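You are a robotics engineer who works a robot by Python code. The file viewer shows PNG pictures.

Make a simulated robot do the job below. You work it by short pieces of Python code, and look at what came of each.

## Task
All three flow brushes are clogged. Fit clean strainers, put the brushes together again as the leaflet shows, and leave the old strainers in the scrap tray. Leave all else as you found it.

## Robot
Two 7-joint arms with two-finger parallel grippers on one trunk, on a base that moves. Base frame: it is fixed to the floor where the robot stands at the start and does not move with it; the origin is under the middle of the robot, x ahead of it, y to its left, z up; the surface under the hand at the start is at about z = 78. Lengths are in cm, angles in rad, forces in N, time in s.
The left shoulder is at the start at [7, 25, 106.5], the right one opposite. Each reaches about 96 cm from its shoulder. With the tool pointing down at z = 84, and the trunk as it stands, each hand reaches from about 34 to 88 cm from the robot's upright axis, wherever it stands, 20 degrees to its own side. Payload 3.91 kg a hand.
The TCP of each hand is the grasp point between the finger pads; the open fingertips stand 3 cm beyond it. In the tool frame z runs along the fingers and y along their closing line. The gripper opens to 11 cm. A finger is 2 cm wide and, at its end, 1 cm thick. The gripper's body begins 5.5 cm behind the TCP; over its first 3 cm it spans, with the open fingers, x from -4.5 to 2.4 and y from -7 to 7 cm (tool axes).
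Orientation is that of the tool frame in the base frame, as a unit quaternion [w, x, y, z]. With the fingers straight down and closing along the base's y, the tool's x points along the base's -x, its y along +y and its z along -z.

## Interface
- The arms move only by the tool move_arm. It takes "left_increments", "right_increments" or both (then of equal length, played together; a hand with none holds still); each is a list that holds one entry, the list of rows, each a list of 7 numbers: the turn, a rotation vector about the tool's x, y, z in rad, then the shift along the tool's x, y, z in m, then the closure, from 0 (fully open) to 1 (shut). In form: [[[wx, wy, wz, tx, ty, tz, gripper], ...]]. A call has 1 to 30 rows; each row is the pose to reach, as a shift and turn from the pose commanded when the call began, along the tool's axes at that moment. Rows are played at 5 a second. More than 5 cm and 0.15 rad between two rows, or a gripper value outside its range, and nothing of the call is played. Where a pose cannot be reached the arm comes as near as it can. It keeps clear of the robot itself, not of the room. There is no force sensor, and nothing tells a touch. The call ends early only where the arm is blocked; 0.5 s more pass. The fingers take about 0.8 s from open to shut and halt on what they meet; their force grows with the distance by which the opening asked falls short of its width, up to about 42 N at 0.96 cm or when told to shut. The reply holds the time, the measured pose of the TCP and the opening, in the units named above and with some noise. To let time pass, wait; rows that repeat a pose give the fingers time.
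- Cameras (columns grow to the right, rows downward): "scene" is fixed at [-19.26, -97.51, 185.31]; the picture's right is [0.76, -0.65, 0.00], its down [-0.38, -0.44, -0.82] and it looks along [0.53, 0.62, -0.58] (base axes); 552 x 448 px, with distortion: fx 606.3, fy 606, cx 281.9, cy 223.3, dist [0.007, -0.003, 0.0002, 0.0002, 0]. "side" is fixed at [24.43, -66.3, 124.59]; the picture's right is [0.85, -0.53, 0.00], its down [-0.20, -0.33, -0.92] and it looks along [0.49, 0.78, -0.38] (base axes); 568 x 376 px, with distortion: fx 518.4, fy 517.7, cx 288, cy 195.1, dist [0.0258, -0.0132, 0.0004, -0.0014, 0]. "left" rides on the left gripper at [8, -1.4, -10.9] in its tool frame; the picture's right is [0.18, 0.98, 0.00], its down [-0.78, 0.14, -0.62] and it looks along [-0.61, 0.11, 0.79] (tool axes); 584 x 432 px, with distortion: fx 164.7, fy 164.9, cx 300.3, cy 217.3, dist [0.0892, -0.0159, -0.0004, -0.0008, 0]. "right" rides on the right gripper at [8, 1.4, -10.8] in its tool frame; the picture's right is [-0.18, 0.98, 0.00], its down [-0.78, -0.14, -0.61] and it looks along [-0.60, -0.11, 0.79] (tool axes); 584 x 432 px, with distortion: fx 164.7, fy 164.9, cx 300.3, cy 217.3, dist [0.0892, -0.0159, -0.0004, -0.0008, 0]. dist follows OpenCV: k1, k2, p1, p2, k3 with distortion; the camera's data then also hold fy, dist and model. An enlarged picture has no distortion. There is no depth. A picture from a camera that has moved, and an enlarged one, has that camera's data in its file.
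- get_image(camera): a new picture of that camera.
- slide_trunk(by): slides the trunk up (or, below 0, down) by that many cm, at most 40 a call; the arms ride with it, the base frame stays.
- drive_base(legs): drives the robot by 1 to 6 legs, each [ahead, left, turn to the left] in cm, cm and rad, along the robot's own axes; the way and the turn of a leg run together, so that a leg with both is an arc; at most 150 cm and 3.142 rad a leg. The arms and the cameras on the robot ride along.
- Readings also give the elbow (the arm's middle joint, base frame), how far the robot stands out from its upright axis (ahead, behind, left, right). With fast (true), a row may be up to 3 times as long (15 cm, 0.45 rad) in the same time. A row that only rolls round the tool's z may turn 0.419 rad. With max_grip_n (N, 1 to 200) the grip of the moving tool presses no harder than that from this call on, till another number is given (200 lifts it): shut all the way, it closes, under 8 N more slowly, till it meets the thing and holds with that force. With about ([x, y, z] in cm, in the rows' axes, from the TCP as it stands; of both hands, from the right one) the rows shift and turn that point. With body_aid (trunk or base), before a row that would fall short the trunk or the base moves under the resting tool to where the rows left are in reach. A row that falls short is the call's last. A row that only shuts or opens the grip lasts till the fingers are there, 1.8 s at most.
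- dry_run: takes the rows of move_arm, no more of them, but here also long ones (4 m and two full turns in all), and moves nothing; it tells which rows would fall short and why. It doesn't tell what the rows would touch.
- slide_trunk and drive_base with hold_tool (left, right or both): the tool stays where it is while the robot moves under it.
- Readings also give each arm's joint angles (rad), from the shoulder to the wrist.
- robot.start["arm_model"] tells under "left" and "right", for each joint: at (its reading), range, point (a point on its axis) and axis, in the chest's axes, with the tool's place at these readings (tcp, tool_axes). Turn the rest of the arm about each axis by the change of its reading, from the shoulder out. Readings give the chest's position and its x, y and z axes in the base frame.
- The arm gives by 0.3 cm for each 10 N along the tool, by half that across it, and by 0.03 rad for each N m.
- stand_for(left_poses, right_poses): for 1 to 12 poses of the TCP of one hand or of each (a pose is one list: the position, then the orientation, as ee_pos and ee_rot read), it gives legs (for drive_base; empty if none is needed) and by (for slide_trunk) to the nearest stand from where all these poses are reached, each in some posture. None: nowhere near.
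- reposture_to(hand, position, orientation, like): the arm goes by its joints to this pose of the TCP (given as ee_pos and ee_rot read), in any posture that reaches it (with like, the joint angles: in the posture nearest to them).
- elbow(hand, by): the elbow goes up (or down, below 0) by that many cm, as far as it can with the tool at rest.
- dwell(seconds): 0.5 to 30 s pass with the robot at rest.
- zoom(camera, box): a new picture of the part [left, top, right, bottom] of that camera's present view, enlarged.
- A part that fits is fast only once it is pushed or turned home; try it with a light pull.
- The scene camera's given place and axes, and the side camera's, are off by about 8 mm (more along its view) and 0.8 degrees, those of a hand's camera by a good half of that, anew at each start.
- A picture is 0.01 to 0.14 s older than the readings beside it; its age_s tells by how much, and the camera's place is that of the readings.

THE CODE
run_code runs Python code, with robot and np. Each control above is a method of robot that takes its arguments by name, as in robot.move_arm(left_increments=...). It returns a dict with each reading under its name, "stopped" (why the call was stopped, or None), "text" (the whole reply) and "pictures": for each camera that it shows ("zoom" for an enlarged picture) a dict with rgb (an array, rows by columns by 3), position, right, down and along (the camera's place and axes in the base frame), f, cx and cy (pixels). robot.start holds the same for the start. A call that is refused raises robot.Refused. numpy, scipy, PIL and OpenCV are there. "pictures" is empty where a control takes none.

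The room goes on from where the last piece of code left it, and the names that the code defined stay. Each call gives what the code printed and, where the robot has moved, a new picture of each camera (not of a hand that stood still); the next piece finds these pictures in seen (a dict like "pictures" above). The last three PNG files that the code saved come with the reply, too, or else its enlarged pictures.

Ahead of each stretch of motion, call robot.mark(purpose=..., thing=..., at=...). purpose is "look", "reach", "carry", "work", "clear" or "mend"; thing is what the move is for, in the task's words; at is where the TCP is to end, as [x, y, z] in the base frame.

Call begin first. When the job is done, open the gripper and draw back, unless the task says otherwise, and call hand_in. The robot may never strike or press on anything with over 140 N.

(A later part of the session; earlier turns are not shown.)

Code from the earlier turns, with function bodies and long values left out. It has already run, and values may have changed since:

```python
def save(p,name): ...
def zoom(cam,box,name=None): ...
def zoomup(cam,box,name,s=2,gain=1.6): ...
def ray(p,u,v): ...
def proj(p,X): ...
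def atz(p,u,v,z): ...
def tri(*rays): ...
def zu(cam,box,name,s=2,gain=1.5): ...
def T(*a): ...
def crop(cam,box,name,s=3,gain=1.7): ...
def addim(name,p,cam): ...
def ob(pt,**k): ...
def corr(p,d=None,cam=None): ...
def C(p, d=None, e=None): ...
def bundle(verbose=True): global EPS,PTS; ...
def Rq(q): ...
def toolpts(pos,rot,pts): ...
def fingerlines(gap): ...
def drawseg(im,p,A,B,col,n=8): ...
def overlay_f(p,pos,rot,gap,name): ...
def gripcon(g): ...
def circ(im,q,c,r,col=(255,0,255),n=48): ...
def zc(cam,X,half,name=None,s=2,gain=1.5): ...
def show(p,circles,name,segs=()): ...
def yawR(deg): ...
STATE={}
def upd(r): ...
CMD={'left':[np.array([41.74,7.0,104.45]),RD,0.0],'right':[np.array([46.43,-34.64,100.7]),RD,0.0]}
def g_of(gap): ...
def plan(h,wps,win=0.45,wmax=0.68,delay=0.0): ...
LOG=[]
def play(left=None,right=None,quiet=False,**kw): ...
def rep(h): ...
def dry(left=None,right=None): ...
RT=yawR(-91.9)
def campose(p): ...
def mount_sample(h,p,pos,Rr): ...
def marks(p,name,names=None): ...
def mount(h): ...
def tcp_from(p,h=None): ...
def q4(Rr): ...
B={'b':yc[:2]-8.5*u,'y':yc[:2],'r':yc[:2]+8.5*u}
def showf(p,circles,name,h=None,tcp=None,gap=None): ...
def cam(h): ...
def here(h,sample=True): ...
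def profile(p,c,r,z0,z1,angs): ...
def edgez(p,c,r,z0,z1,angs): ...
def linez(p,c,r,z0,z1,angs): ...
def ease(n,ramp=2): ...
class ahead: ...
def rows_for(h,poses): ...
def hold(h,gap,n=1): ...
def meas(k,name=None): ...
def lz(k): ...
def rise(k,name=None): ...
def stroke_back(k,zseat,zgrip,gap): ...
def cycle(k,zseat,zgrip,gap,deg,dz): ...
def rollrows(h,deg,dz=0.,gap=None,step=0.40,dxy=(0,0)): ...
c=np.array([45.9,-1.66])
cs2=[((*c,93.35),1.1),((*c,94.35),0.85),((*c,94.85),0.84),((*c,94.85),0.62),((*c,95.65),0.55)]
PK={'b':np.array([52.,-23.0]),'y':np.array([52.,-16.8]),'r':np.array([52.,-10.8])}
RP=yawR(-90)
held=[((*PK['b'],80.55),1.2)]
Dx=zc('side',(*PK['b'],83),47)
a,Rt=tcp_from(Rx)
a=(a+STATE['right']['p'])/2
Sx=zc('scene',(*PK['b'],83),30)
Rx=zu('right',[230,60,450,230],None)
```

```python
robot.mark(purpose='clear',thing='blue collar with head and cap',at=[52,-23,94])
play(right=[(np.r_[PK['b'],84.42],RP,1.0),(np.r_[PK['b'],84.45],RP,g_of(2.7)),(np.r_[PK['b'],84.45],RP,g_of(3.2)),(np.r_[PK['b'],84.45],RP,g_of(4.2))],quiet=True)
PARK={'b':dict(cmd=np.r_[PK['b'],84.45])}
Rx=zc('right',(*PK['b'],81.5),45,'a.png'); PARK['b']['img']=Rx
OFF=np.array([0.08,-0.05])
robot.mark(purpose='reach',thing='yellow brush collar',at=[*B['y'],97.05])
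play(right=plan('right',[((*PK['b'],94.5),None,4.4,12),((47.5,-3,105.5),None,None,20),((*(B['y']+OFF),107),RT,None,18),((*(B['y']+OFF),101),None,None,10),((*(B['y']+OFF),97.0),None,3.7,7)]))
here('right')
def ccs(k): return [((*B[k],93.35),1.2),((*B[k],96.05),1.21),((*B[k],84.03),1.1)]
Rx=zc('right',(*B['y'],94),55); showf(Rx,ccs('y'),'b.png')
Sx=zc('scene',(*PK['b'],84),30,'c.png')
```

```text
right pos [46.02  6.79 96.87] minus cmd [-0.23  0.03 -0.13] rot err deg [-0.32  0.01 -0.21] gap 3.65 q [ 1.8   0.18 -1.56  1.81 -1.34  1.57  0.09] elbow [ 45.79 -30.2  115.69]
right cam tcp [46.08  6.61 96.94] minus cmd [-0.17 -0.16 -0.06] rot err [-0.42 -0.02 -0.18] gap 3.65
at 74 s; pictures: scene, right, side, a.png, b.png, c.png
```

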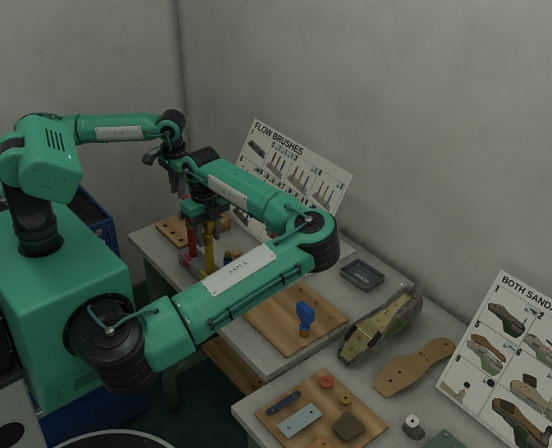

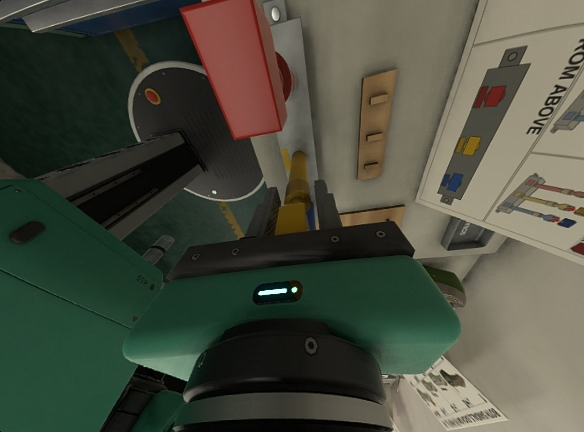

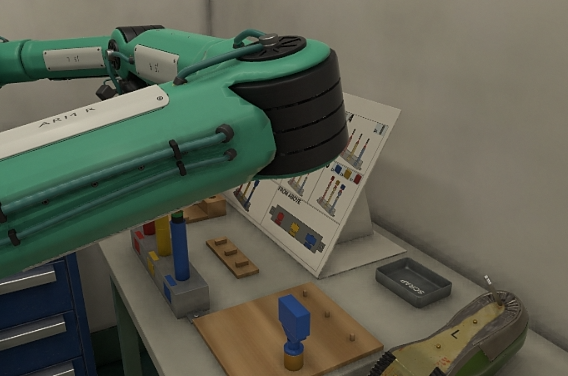

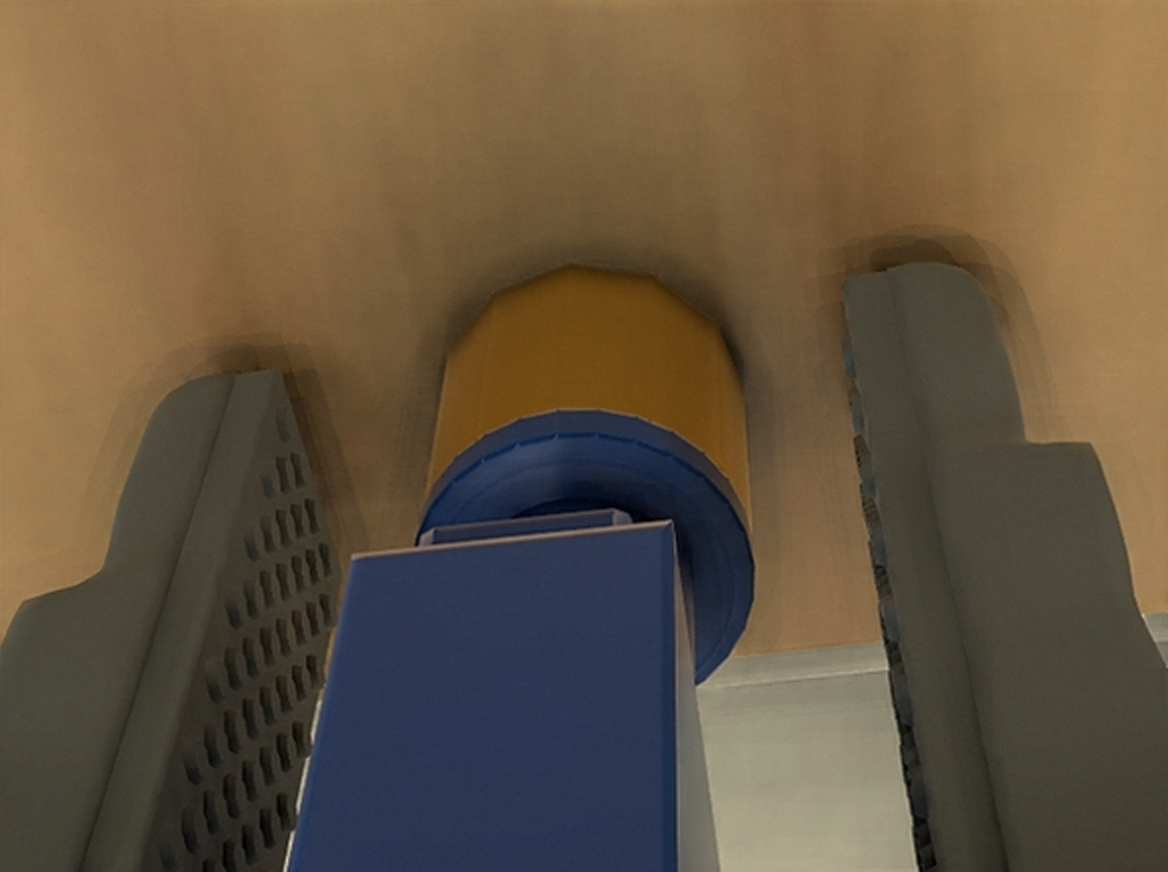

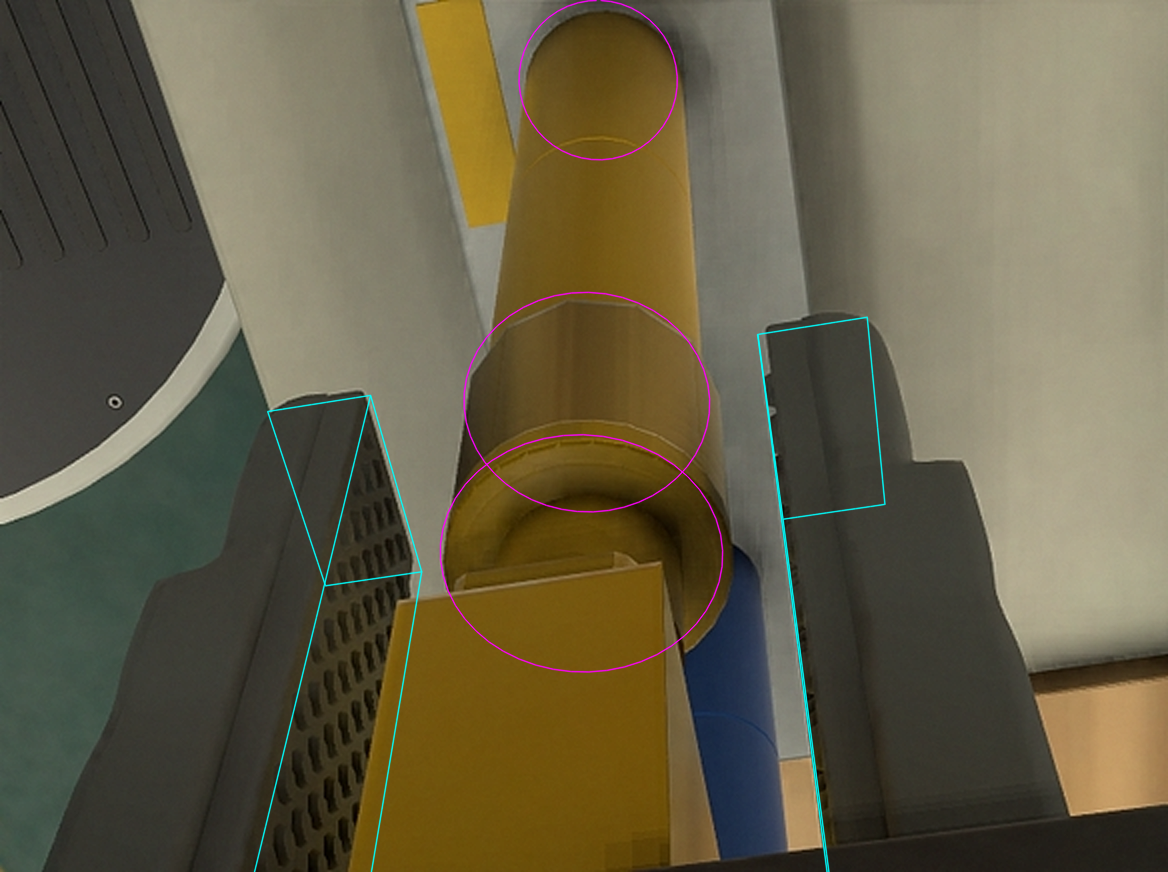

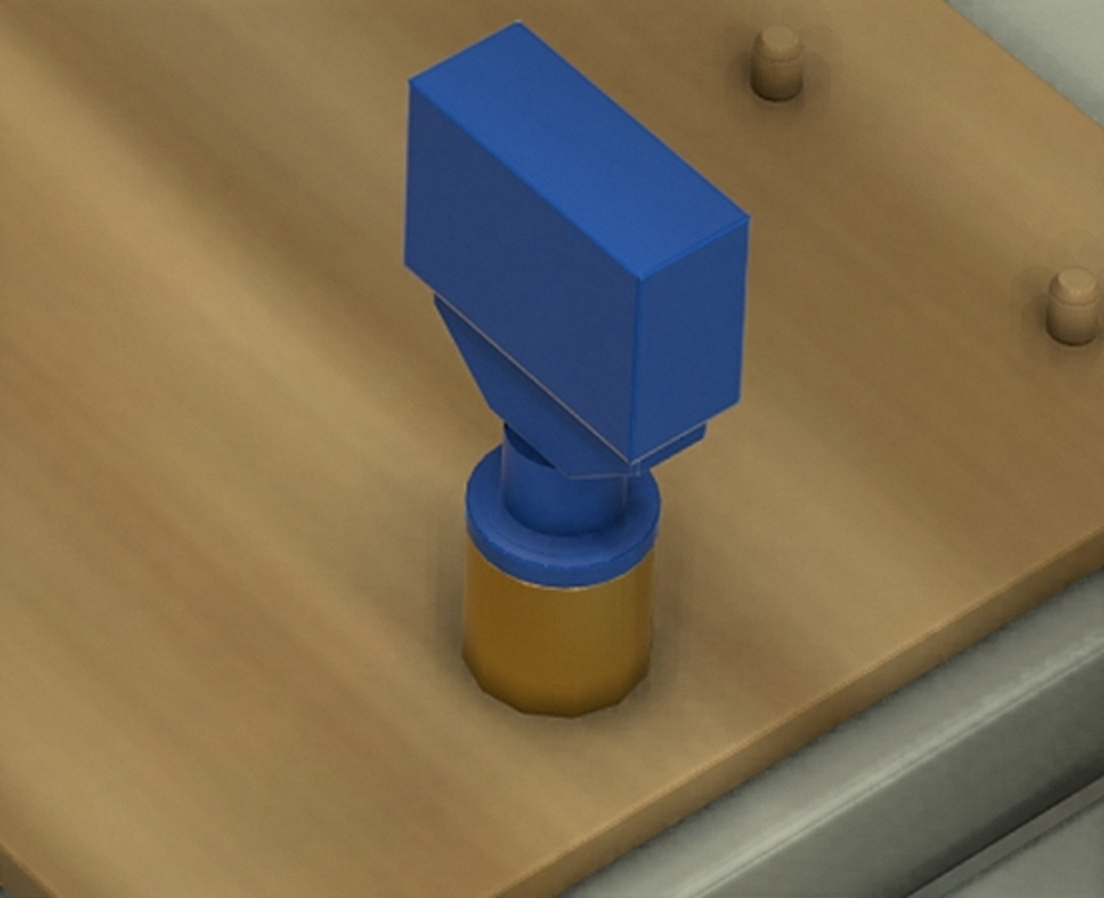

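```python
def strokeu(gap,deg,dz,first=False,back=180):
    with ahead('right') as a:
        if not first:
            a.add(hold('right',gap)); a.add(rollrows('right',-back))
        a.add(hold('right',0)); a.add(rollrows('right',deg,dz=dz))
    r=play(right=a.rows,quiet=True); s=STATE['right']
    print('stroke',deg,'pos',s['p'],'gap',s['gap'],'j7',s['q'][6],'rot err',np.degrees((s['R']*CMD['right'][1].inv()).as_rotvec()))
    return r
robot.mark(purpose='work',thing='unscrew the yellow collar',at=[*B['y'],98.0])
Y0=rise('y')
play(right=[(CMD['right'][0]+[0.08,0.06,0.12],CMD['right'][1],g_of(2.9))],quiet=True)
strokeu(5.1,160,0.08,first=True)
strokeu(5.1,180,0.08)
rise('y','a.png')
Rx=zc('right',(*B['y'],94),55); showf(Rx,ccs('y'),'b.png')
```

```text
y edge 95.625 line 88.795 rise -0.02
stroke 160 pos [46.16  6.89 97.18] gap 2.38 j7 -2.683 rot err [-0.13  0.19  0.14]
stroke 180 pos [46.1   6.94 97.28] gap 2.38 j7 -2.686 rot err [ 0.22  0.29 -0.12]
y edge 96.03 line 88.965 rise 0.215
at 83 s; pictures: scene, right, side, a.png, b.png
```

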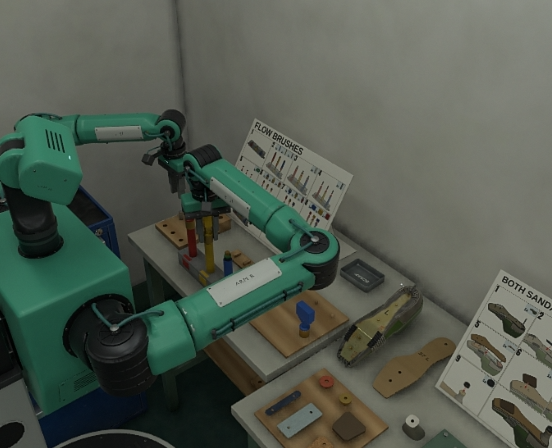

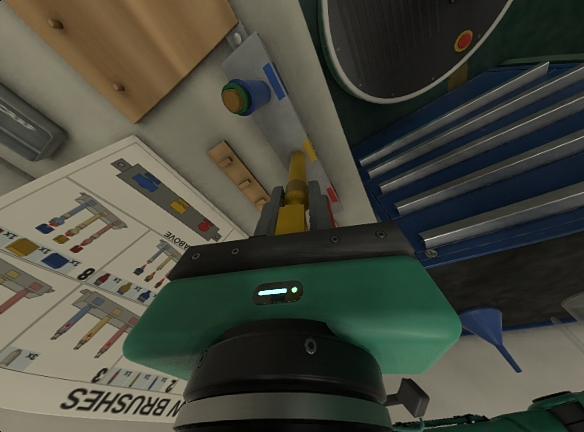

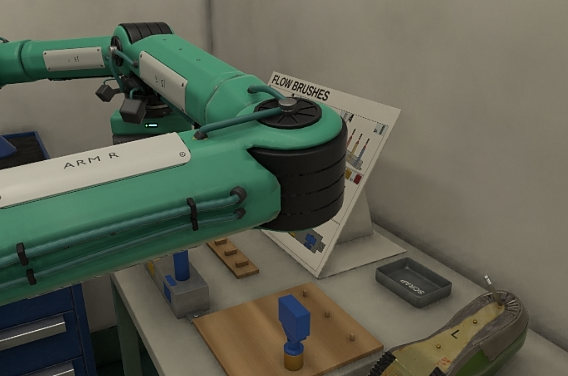

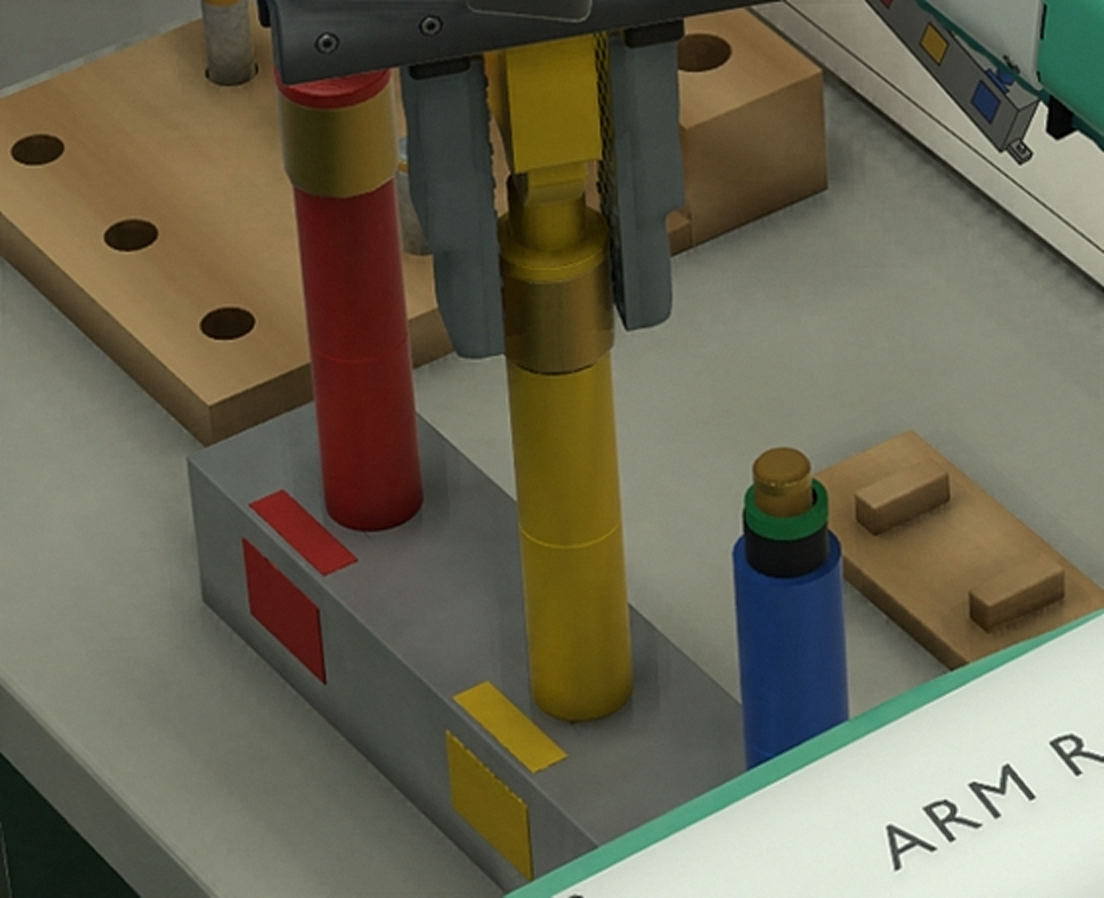

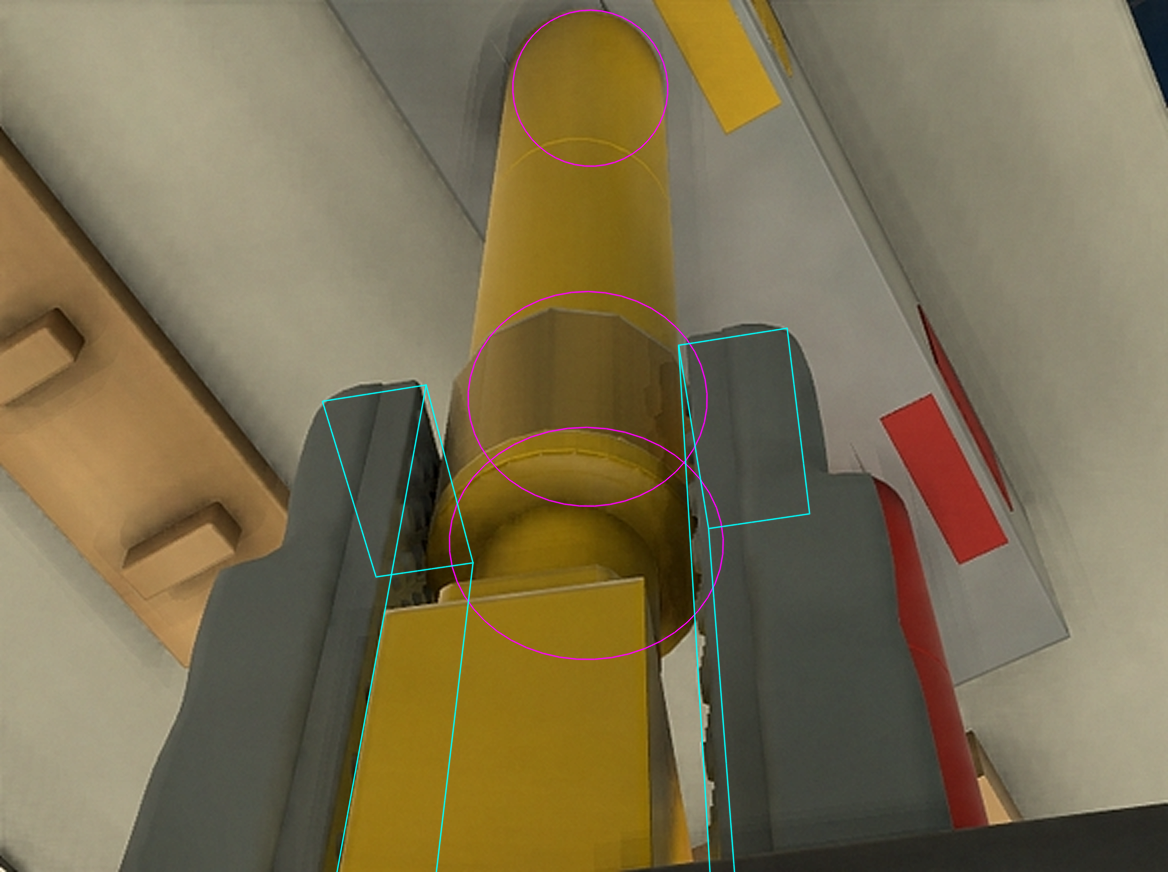

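```python
for i in range(4): strokeu(5.1,180,0.075)
rise('y')
strokeu(5.1,50,0.45)
rise('y','a.png'); print(CMD['right'][0])
```

```text
stroke 180 pos [46.21  6.83 97.31] gap 2.38 j7 -2.677 rot err [-0.32  0.06 -0.12]
stroke 180 pos [46.05  6.8  97.53] gap 2.38 j7 -2.684 rot err [-0.13  0.19  0.04]
stroke 180 pos [46.09  6.79 97.49] gap 2.39 j7 -2.684 rot err [-0.    0.41  0.04]
stroke 180 pos [46.23  6.87 97.58] gap 2.39 j7 -2.688 rot err [-0.16  0.44 -0.02]
y edge 96.25 line 88.895 rise 0.505
stroke 50 pos [46.26  6.94 98.15] gap 2.39 j7 -0.438 rot err [-0.22 -0.14  0.31]
y edge 95.33 line 88.85 rise -0.37
[46.33  6.82 98.03]
at 111 s; pictures: scene, right, side, a.png
```

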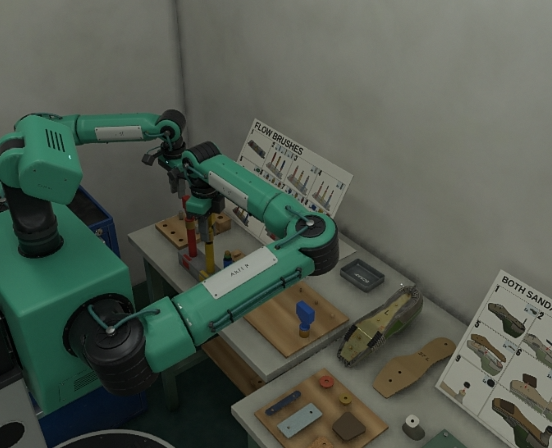

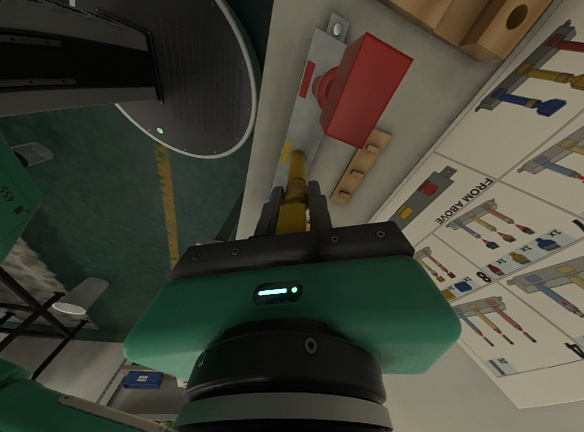

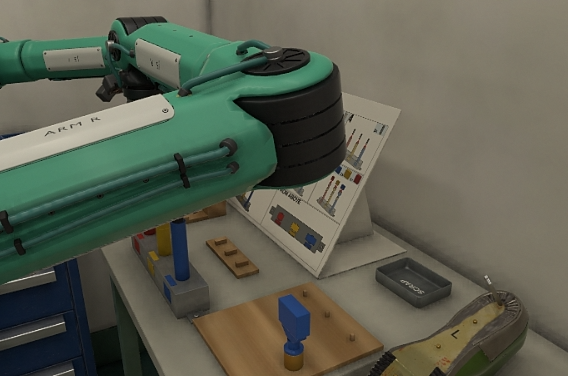

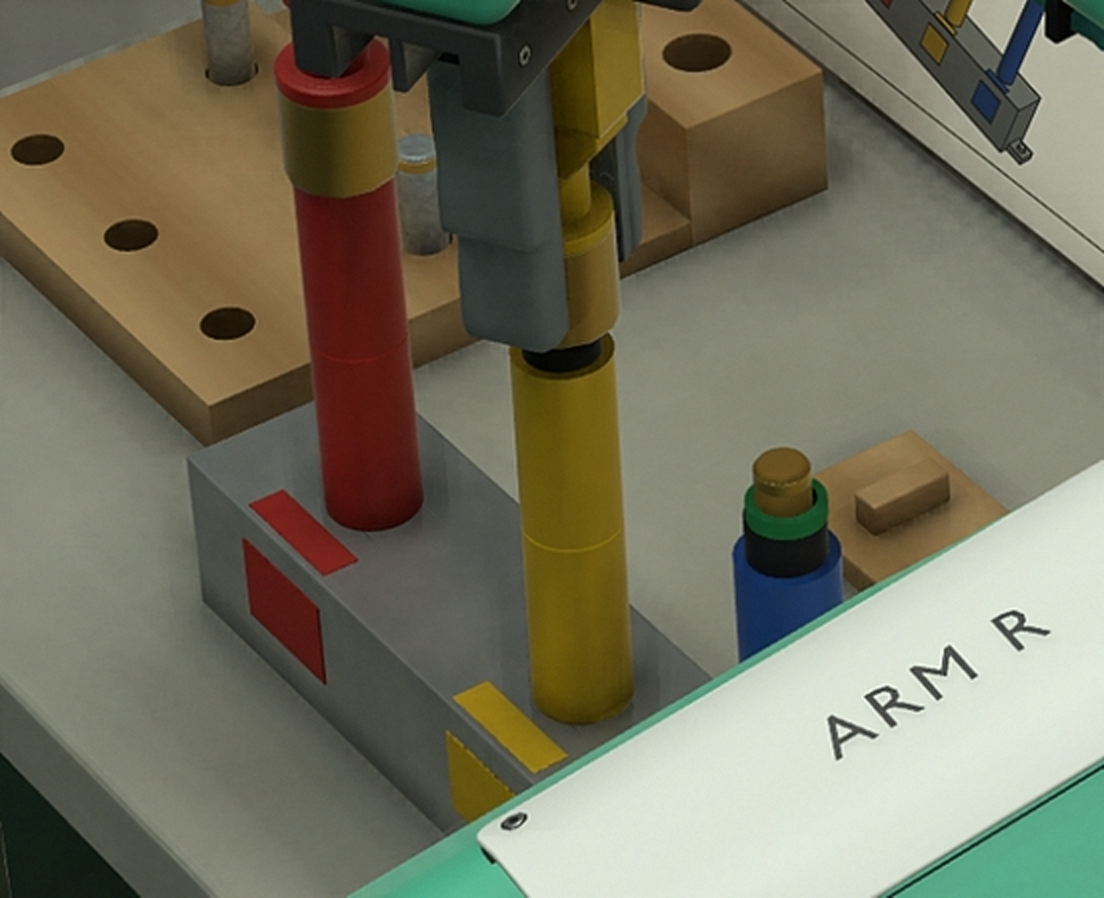

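```python
robot.mark(purpose='carry',thing='yellow collar with head and cap, to the board',at=[*PK['y'],84.5])
c=CMD['right'][0][:2].copy()
play(right=plan('right',[((*c,101.2),None,None,5),((*c,102),None,None,10),((50,-7,102),RP,None,18),((*PK['y'],95),None,None,18),((*PK['y'],88.5),None,None,12),((*PK['y'],85.3),None,None,7),((*PK['y'],84.42),None,None,2)],win=0.4))
a,Rt=here('right'); a=(a+STATE['right']['p'])/2
held=[((*a[:2],80.6),1.2)]
Sx=zc('scene',(*PK['y'],83),30); showf(Sx,held,'a.png','right',(a,Rt))
Sx=zc('scene',(*B['y'],94),30,'b.png')
```

```text
right pos [ 51.86 -16.72  84.4 ] minus cmd [-0.14  0.08 -0.02] rot err deg [ 0.16  0.16 -0.  ] gap 2.39 q [ 1.57  0.76 -1.65  1.99 -1.61  1.5  -0.34] elbow [ 37.51 -51.21 106.48]
right cam tcp [ 51.96 -16.87  84.63] minus cmd [-0.04 -0.07  0.21] rot err [0.17 0.   0.07] gap 2.39
at 115 s; pictures: scene, right, side, a.png, b.png
```

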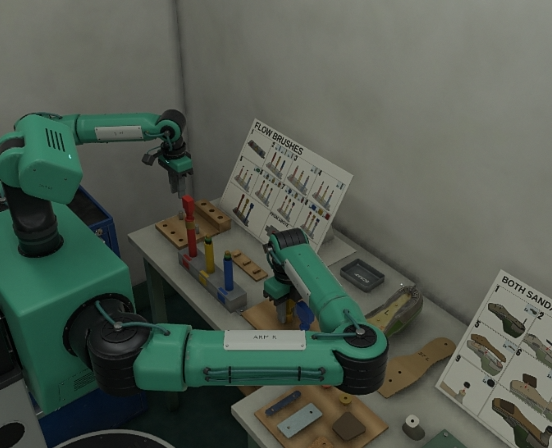

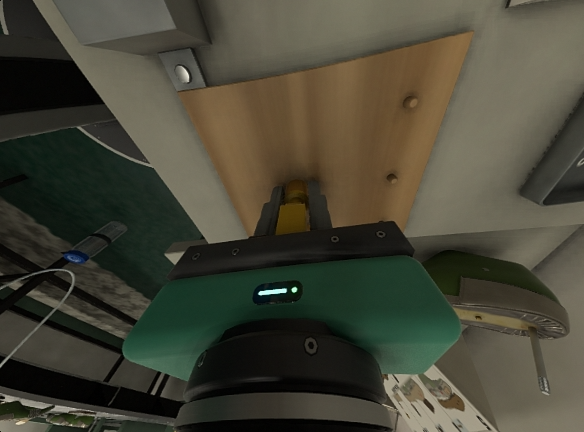

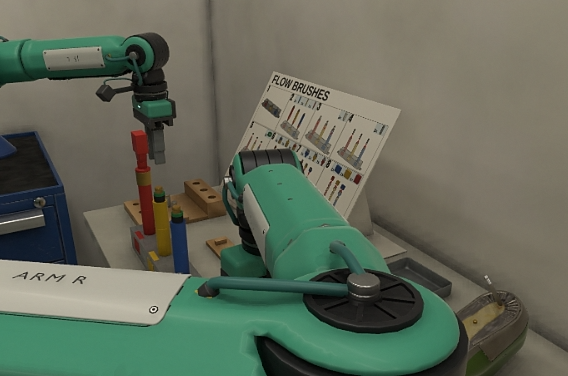

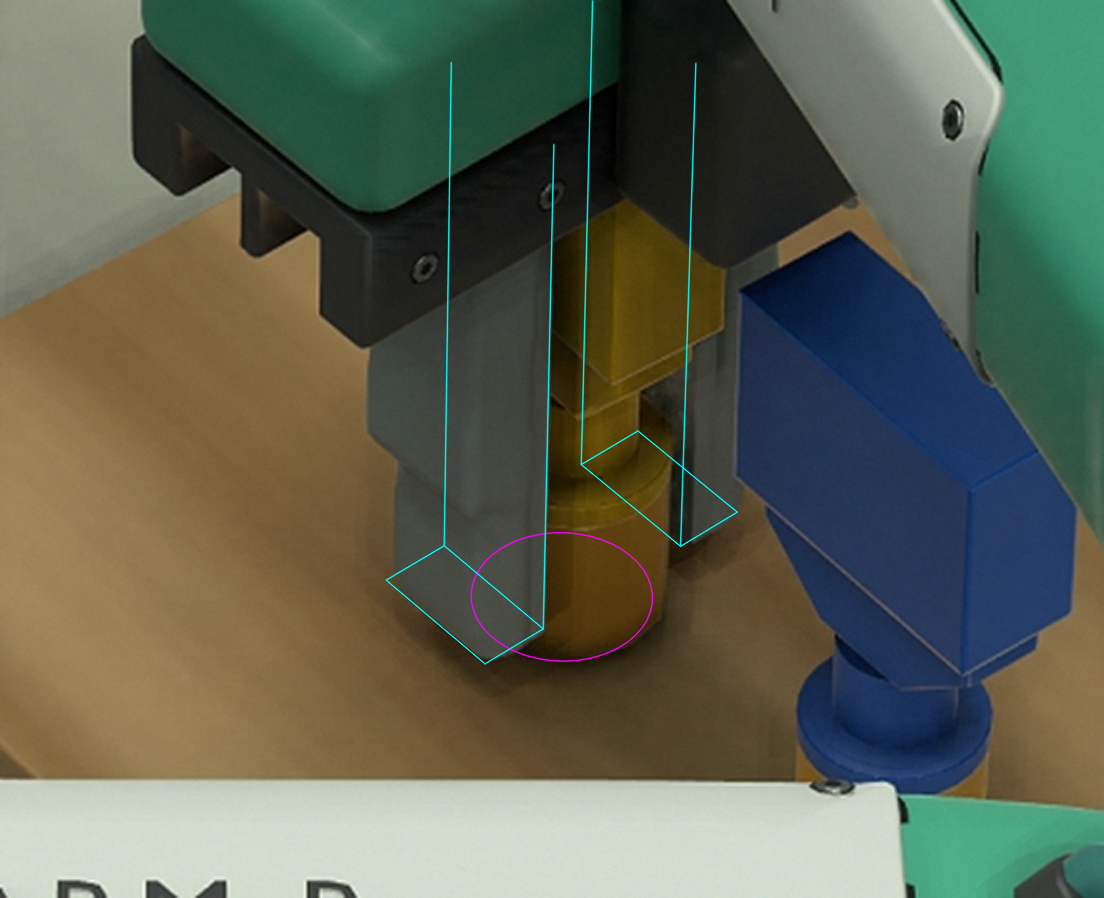

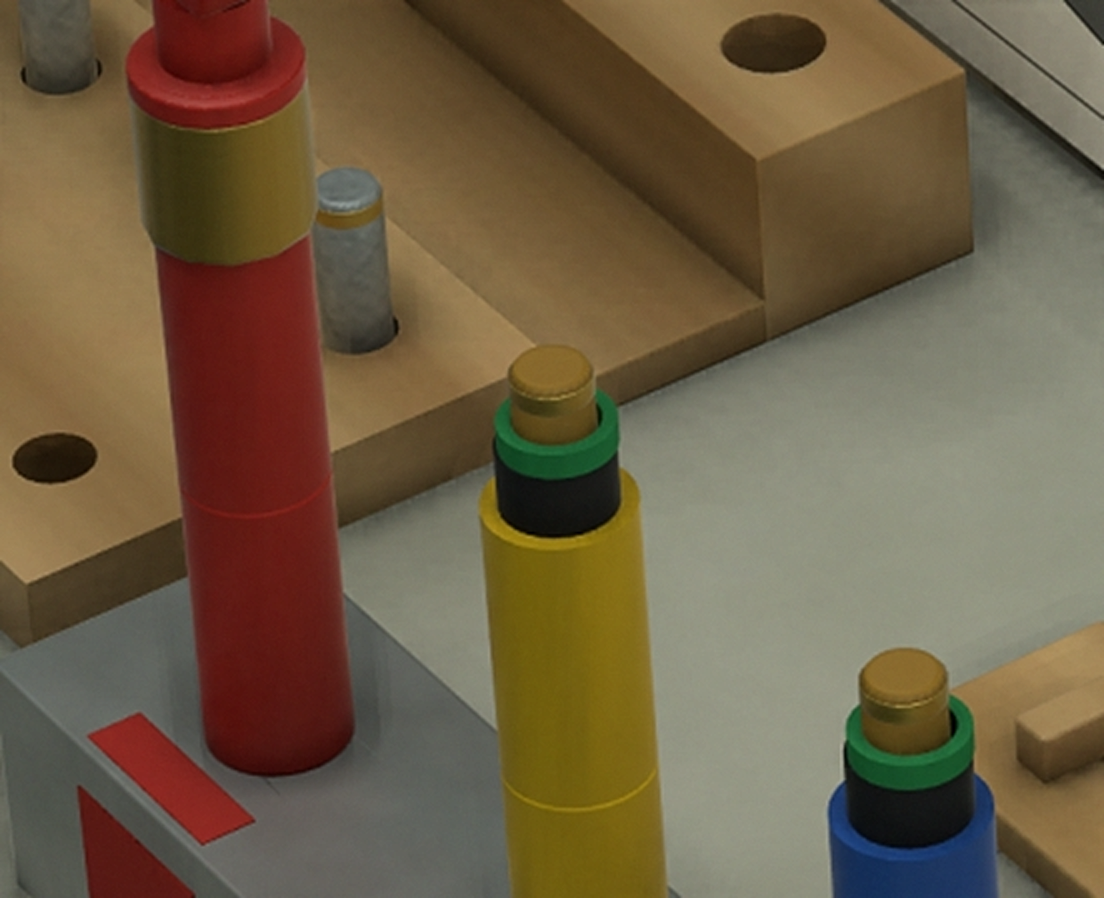

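```python
robot.mark(purpose='clear',thing='yellow collar with head and cap',at=[*PK['y'],94])
play(right=[(np.r_[PK['y'],84.40],RP,g_of(2.7)),(np.r_[PK['y'],84.40],RP,g_of(3.2)),(np.r_[PK['y'],84.40],RP,g_of(4.2))],quiet=True)
PARK['y']=dict(cmd=np.r_[PK['y'],84.40],img=zc('right',(*PK['y'],81.5),45,'a.png'))
OFF=np.array([0.16,0.0])
robot.mark(purpose='reach',thing='red brush collar',at=[*B['r'],97.05])
pr=plan('right',[((*PK['y'],94.5),None,4.4,12),((49.5,-5,103),None,None,20),((47,10,107),RT,None,20),((*(B['r']+OFF),107),None,None,15),((*(B['r']+OFF),101),None,None,10),((*(B['r']+OFF),97.1),None,3.7,7)])
dry(right=pr); play(right=pr)
here('right')
Rx=zc('right',(*B['r'],94),55); showf(Rx,ccs('r'),'b.png')
with ahead('right') as a:
    a.add(rollrows('right',160)); a.add(rollrows('right',-180))
dry(right=a.rows)
dry(right=rollrows('right',200))
rise('r','c.png')
```

```text
22 rows: every row is in reach
right pos [46.52 15.39 97.06] minus cmd [-0.09  0.08 -0.04] rot err deg [-0.08  0.08 -0.04] gap 3.74 q [ 1.81 -0.03 -1.57  1.59 -1.33  1.57  0.08] elbow [ 45.63 -21.69 116.32]
right cam tcp [46.5  15.33 97.19] minus cmd [-0.12  0.02  0.09] rot err [-0.21  0.16  0.01] gap 3.74
19 rows: every row is in reach
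11 rows: right hand would fall short: row 10, 11 (row 10: joint 7 at its end (1 is at the shoulder); short by 0.1 cm and 0.244 rad; another posture of the arm reaches the last pose; with body_aid the robot looks for a place from which the rows are in reach)
r edge 95.62 line 88.78 rise -0.01
at 121 s; pictures: scene, right, side, a.png, b.png, c.png
```

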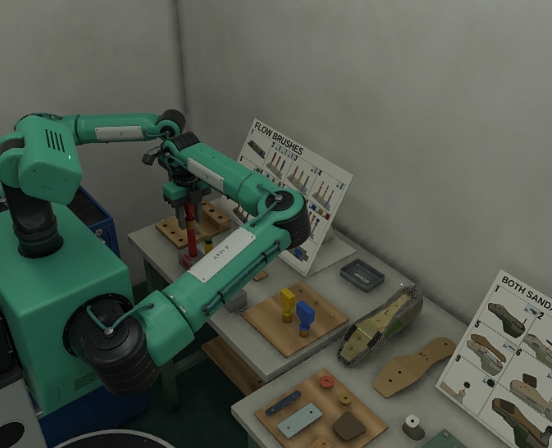

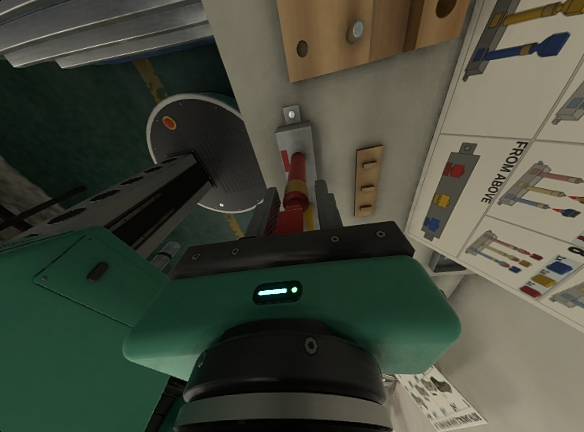

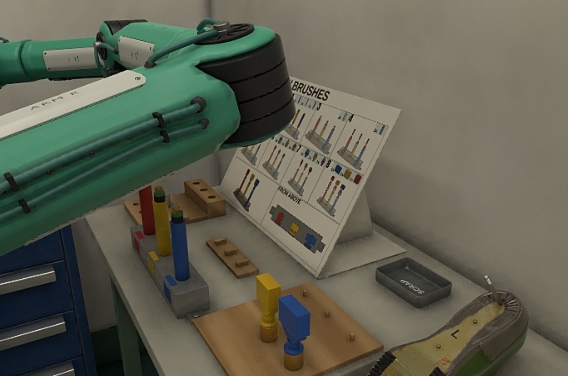

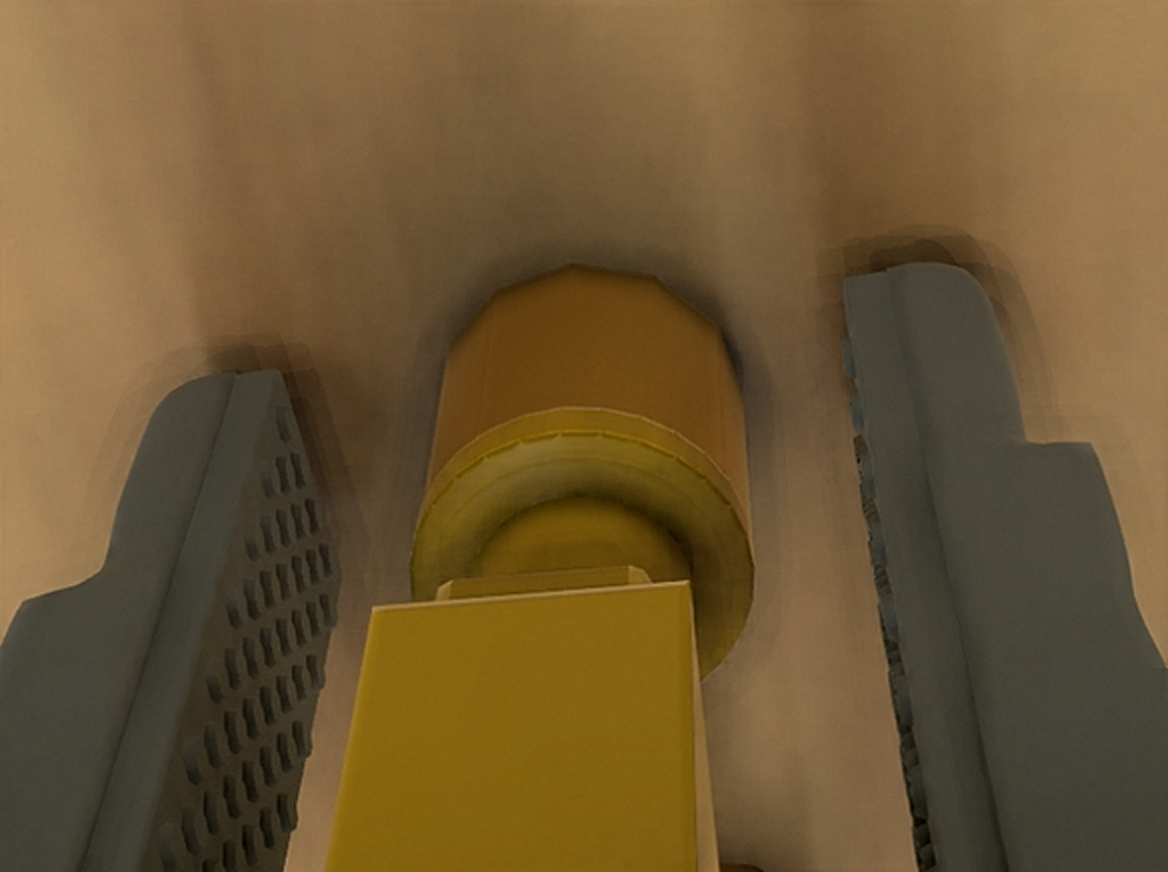

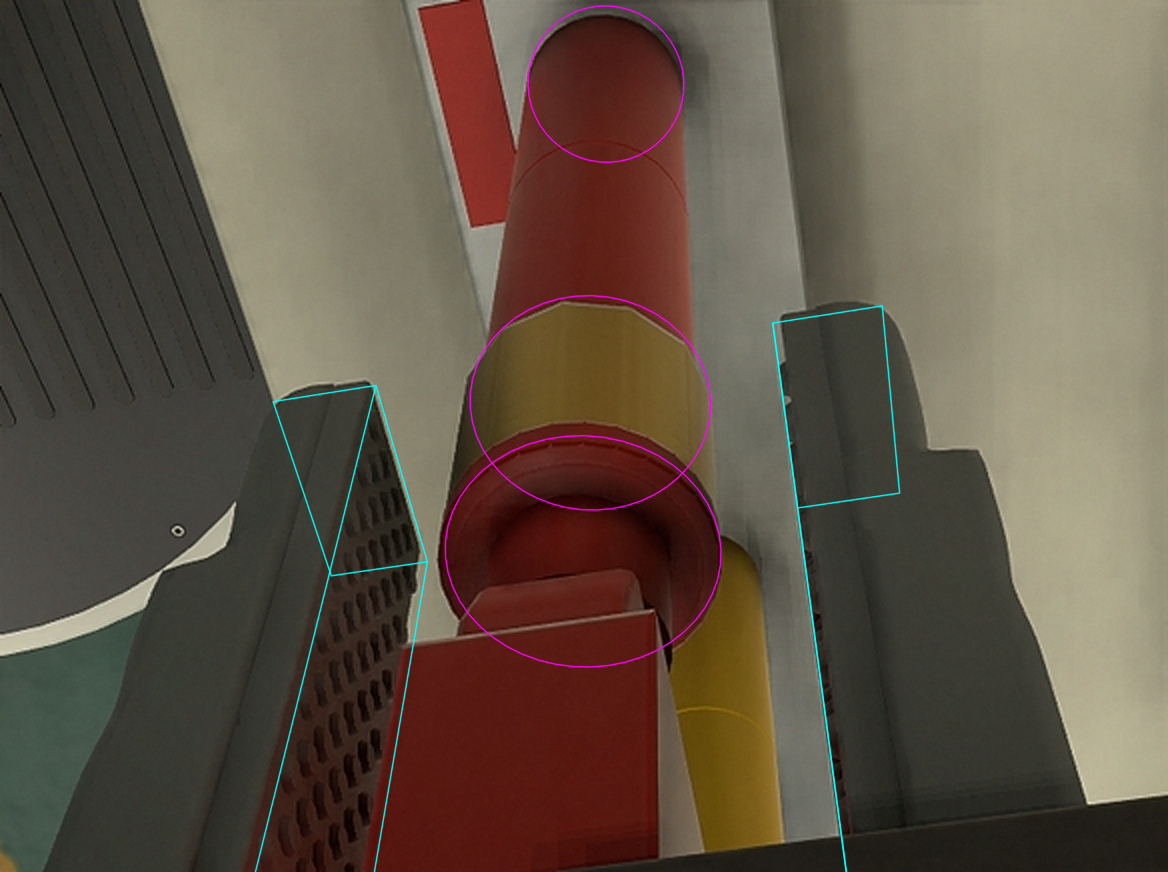

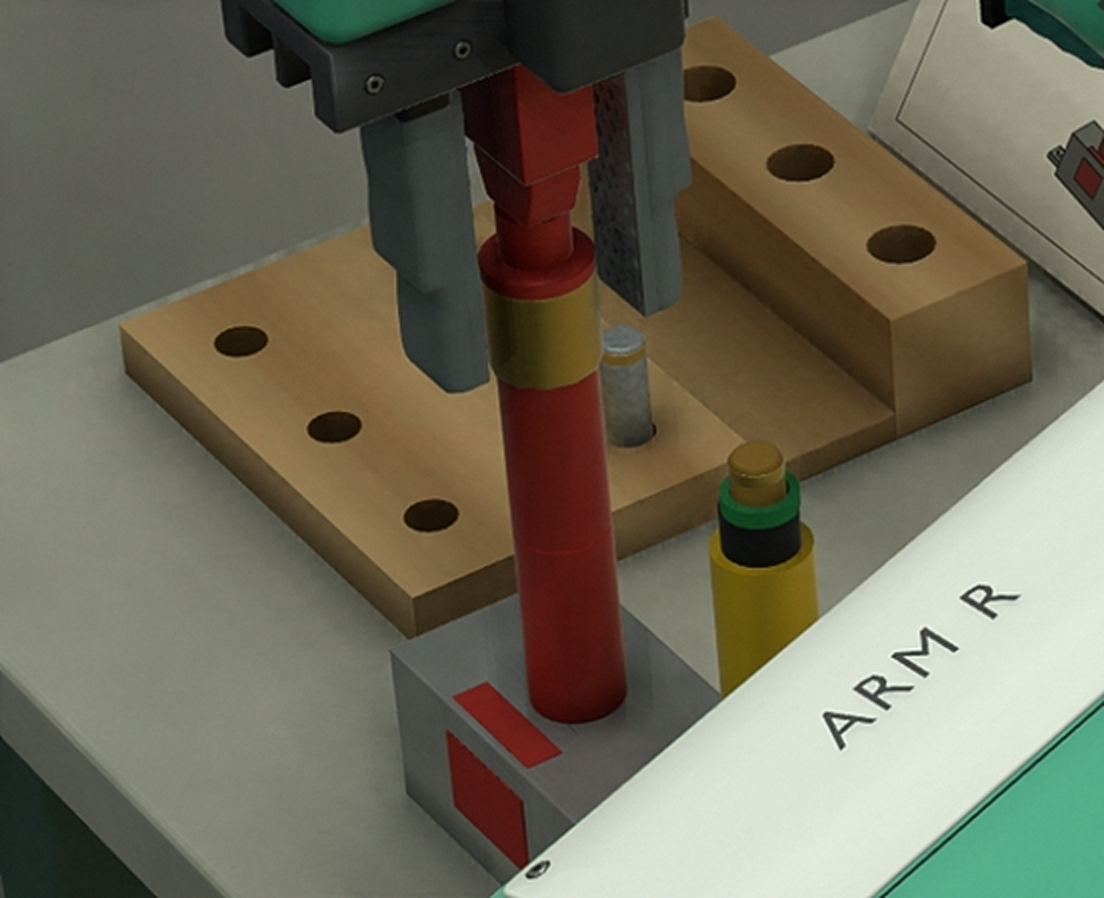

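```python
robot.mark(purpose='work',thing='unscrew the red collar',at=[*B['r'],98.0])
play(right=[(CMD['right'][0]+[-0.05,-0.02,0],CMD['right'][1],g_of(2.9))],quiet=True)
strokeu(4.4,160,0.08,first=True)
for i in range(5): strokeu(4.4,180,0.075)
rise('r')
strokeu(4.4,50,0.45)
rise('r','a.png'); print(CMD['right'][0])
```

```text
stroke 160 pos [46.47 15.43 97.25] gap 2.42 j7 -2.688 rot err [ 0.03  0.16 -0.12]
stroke 180 pos [46.5  15.38 97.25] gap 2.42 j7 -2.695 rot err [-0.19  0.28  0.14]
stroke 180 pos [46.49 15.41 97.3 ] gap 2.42 j7 -2.69 rot err [-0.1   0.35 -0.12]
stroke 180 pos [46.44 15.4  97.45] gap 2.42 j7 -2.69 rot err [-0.16  0.03  0.14]
stroke 180 pos [46.31 15.38 97.63] gap 2.42 j7 -2.684 rot err [-0.06  0.09 -0.12]
stroke 180 pos [46.35 15.4  97.64] gap 2.42 j7 -2.688 rot err [ 0.22 -0.13  0.14]
r edge 96.025 line 88.76 rise 0.415
stroke 50 pos [46.31 15.5  97.89] gap 2.42 j7 -0.44 rot err [0.   0.   0.31]
r edge 96.21 line 88.8 rise 0.56
[46.56 15.29 98.  ]
at 158 s; pictures: scene, right, side, a.png
```

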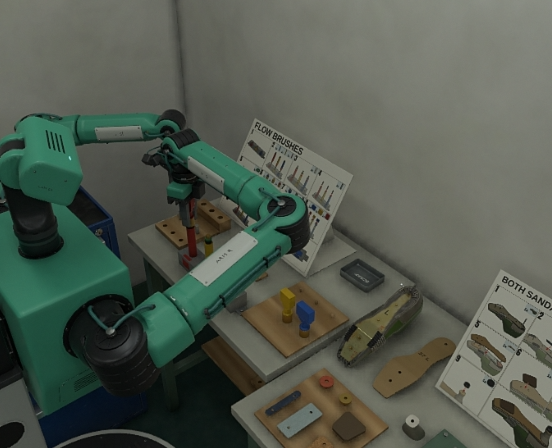

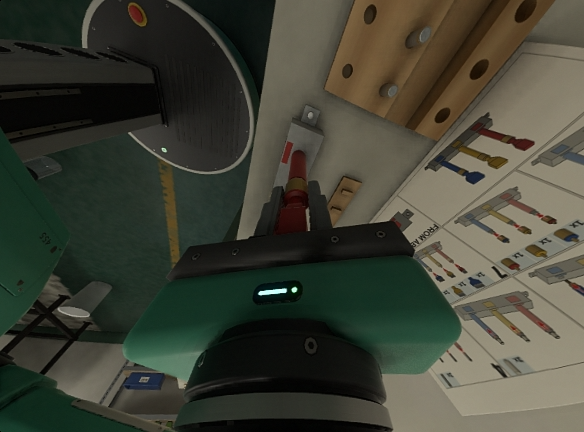

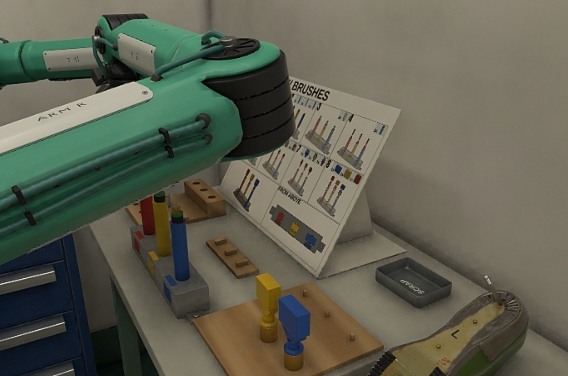

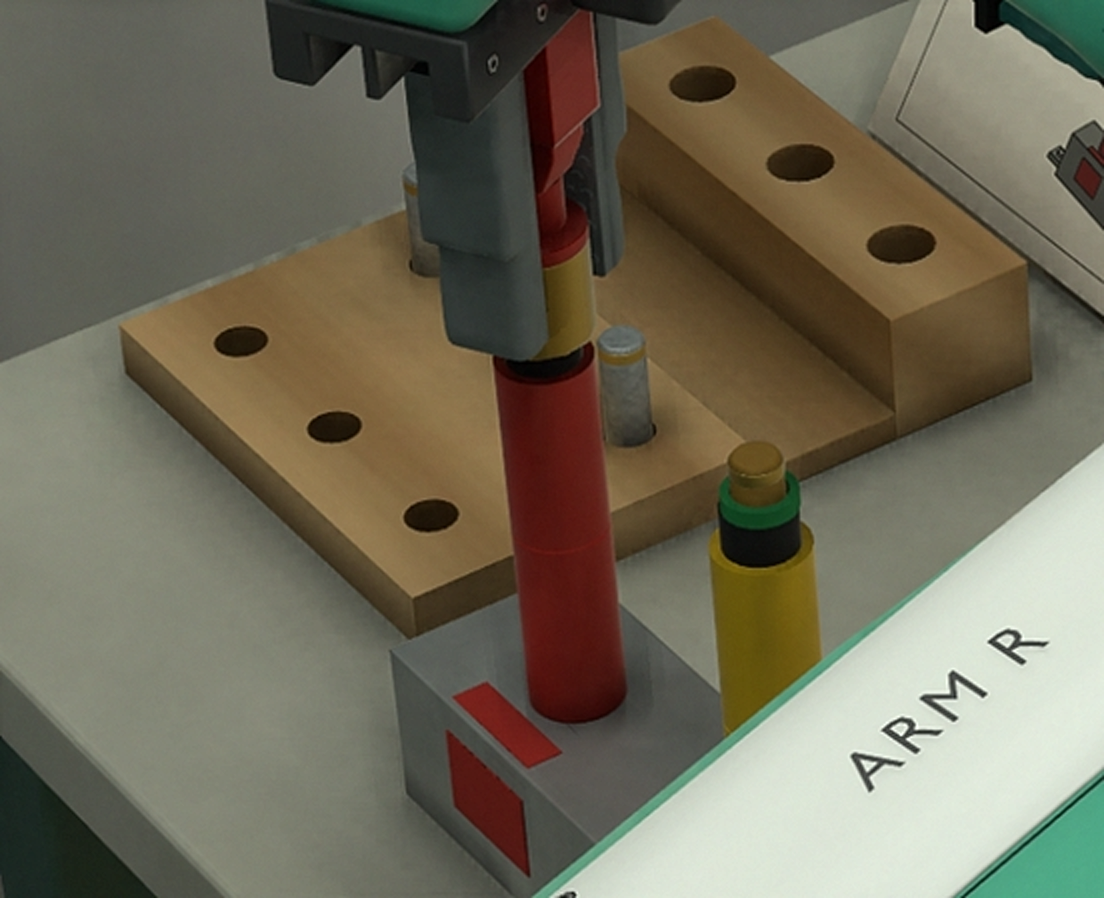

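```python
robot.mark(purpose='carry',thing='red collar with head and cap, to the board',at=[*PK['r'],84.5])
c=CMD['right'][0][:2].copy()-[0.08,-0.03]
play(right=plan('right',[((*c,101.2),None,None,5),((*c,102),None,None,10),((51,-3,102),RP,None,18),((*PK['r'],96),None,None,18),((*PK['r'],88.5),None,None,12),((*PK['r'],85.3),None,None,7),((*PK['r'],84.38),None,None,2)],win=0.4))
a,Rt=here('right'); a=(a+STATE['right']['p'])/2
held=[((*a[:2],80.6),1.2)]
Sx=zc('scene',(*PK['r'],83),30); showf(Sx,held,'a.png','right',(a,Rt))
Sx=zc('scene',(*B['y'],94),35,'b.png')
Dx=zc('side',(*B['y'],94),47,'c.png')
```

```text
right pos [ 51.86 -10.66  84.53] minus cmd [-0.14  0.14  0.15] rot err deg [-0.    0.32  0.08] gap 2.42 q [ 1.59  0.61 -1.66  1.94 -1.59  1.49 -0.24] elbow [ 40.99 -46.44 106.76]
right cam tcp [ 51.91 -10.8   84.58] minus cmd [-0.09  0.    0.2 ] rot err [-0.08  0.31  0.12] gap 2.42
at 162 s; pictures: scene, right, side, a.png, b.png, c.png
```

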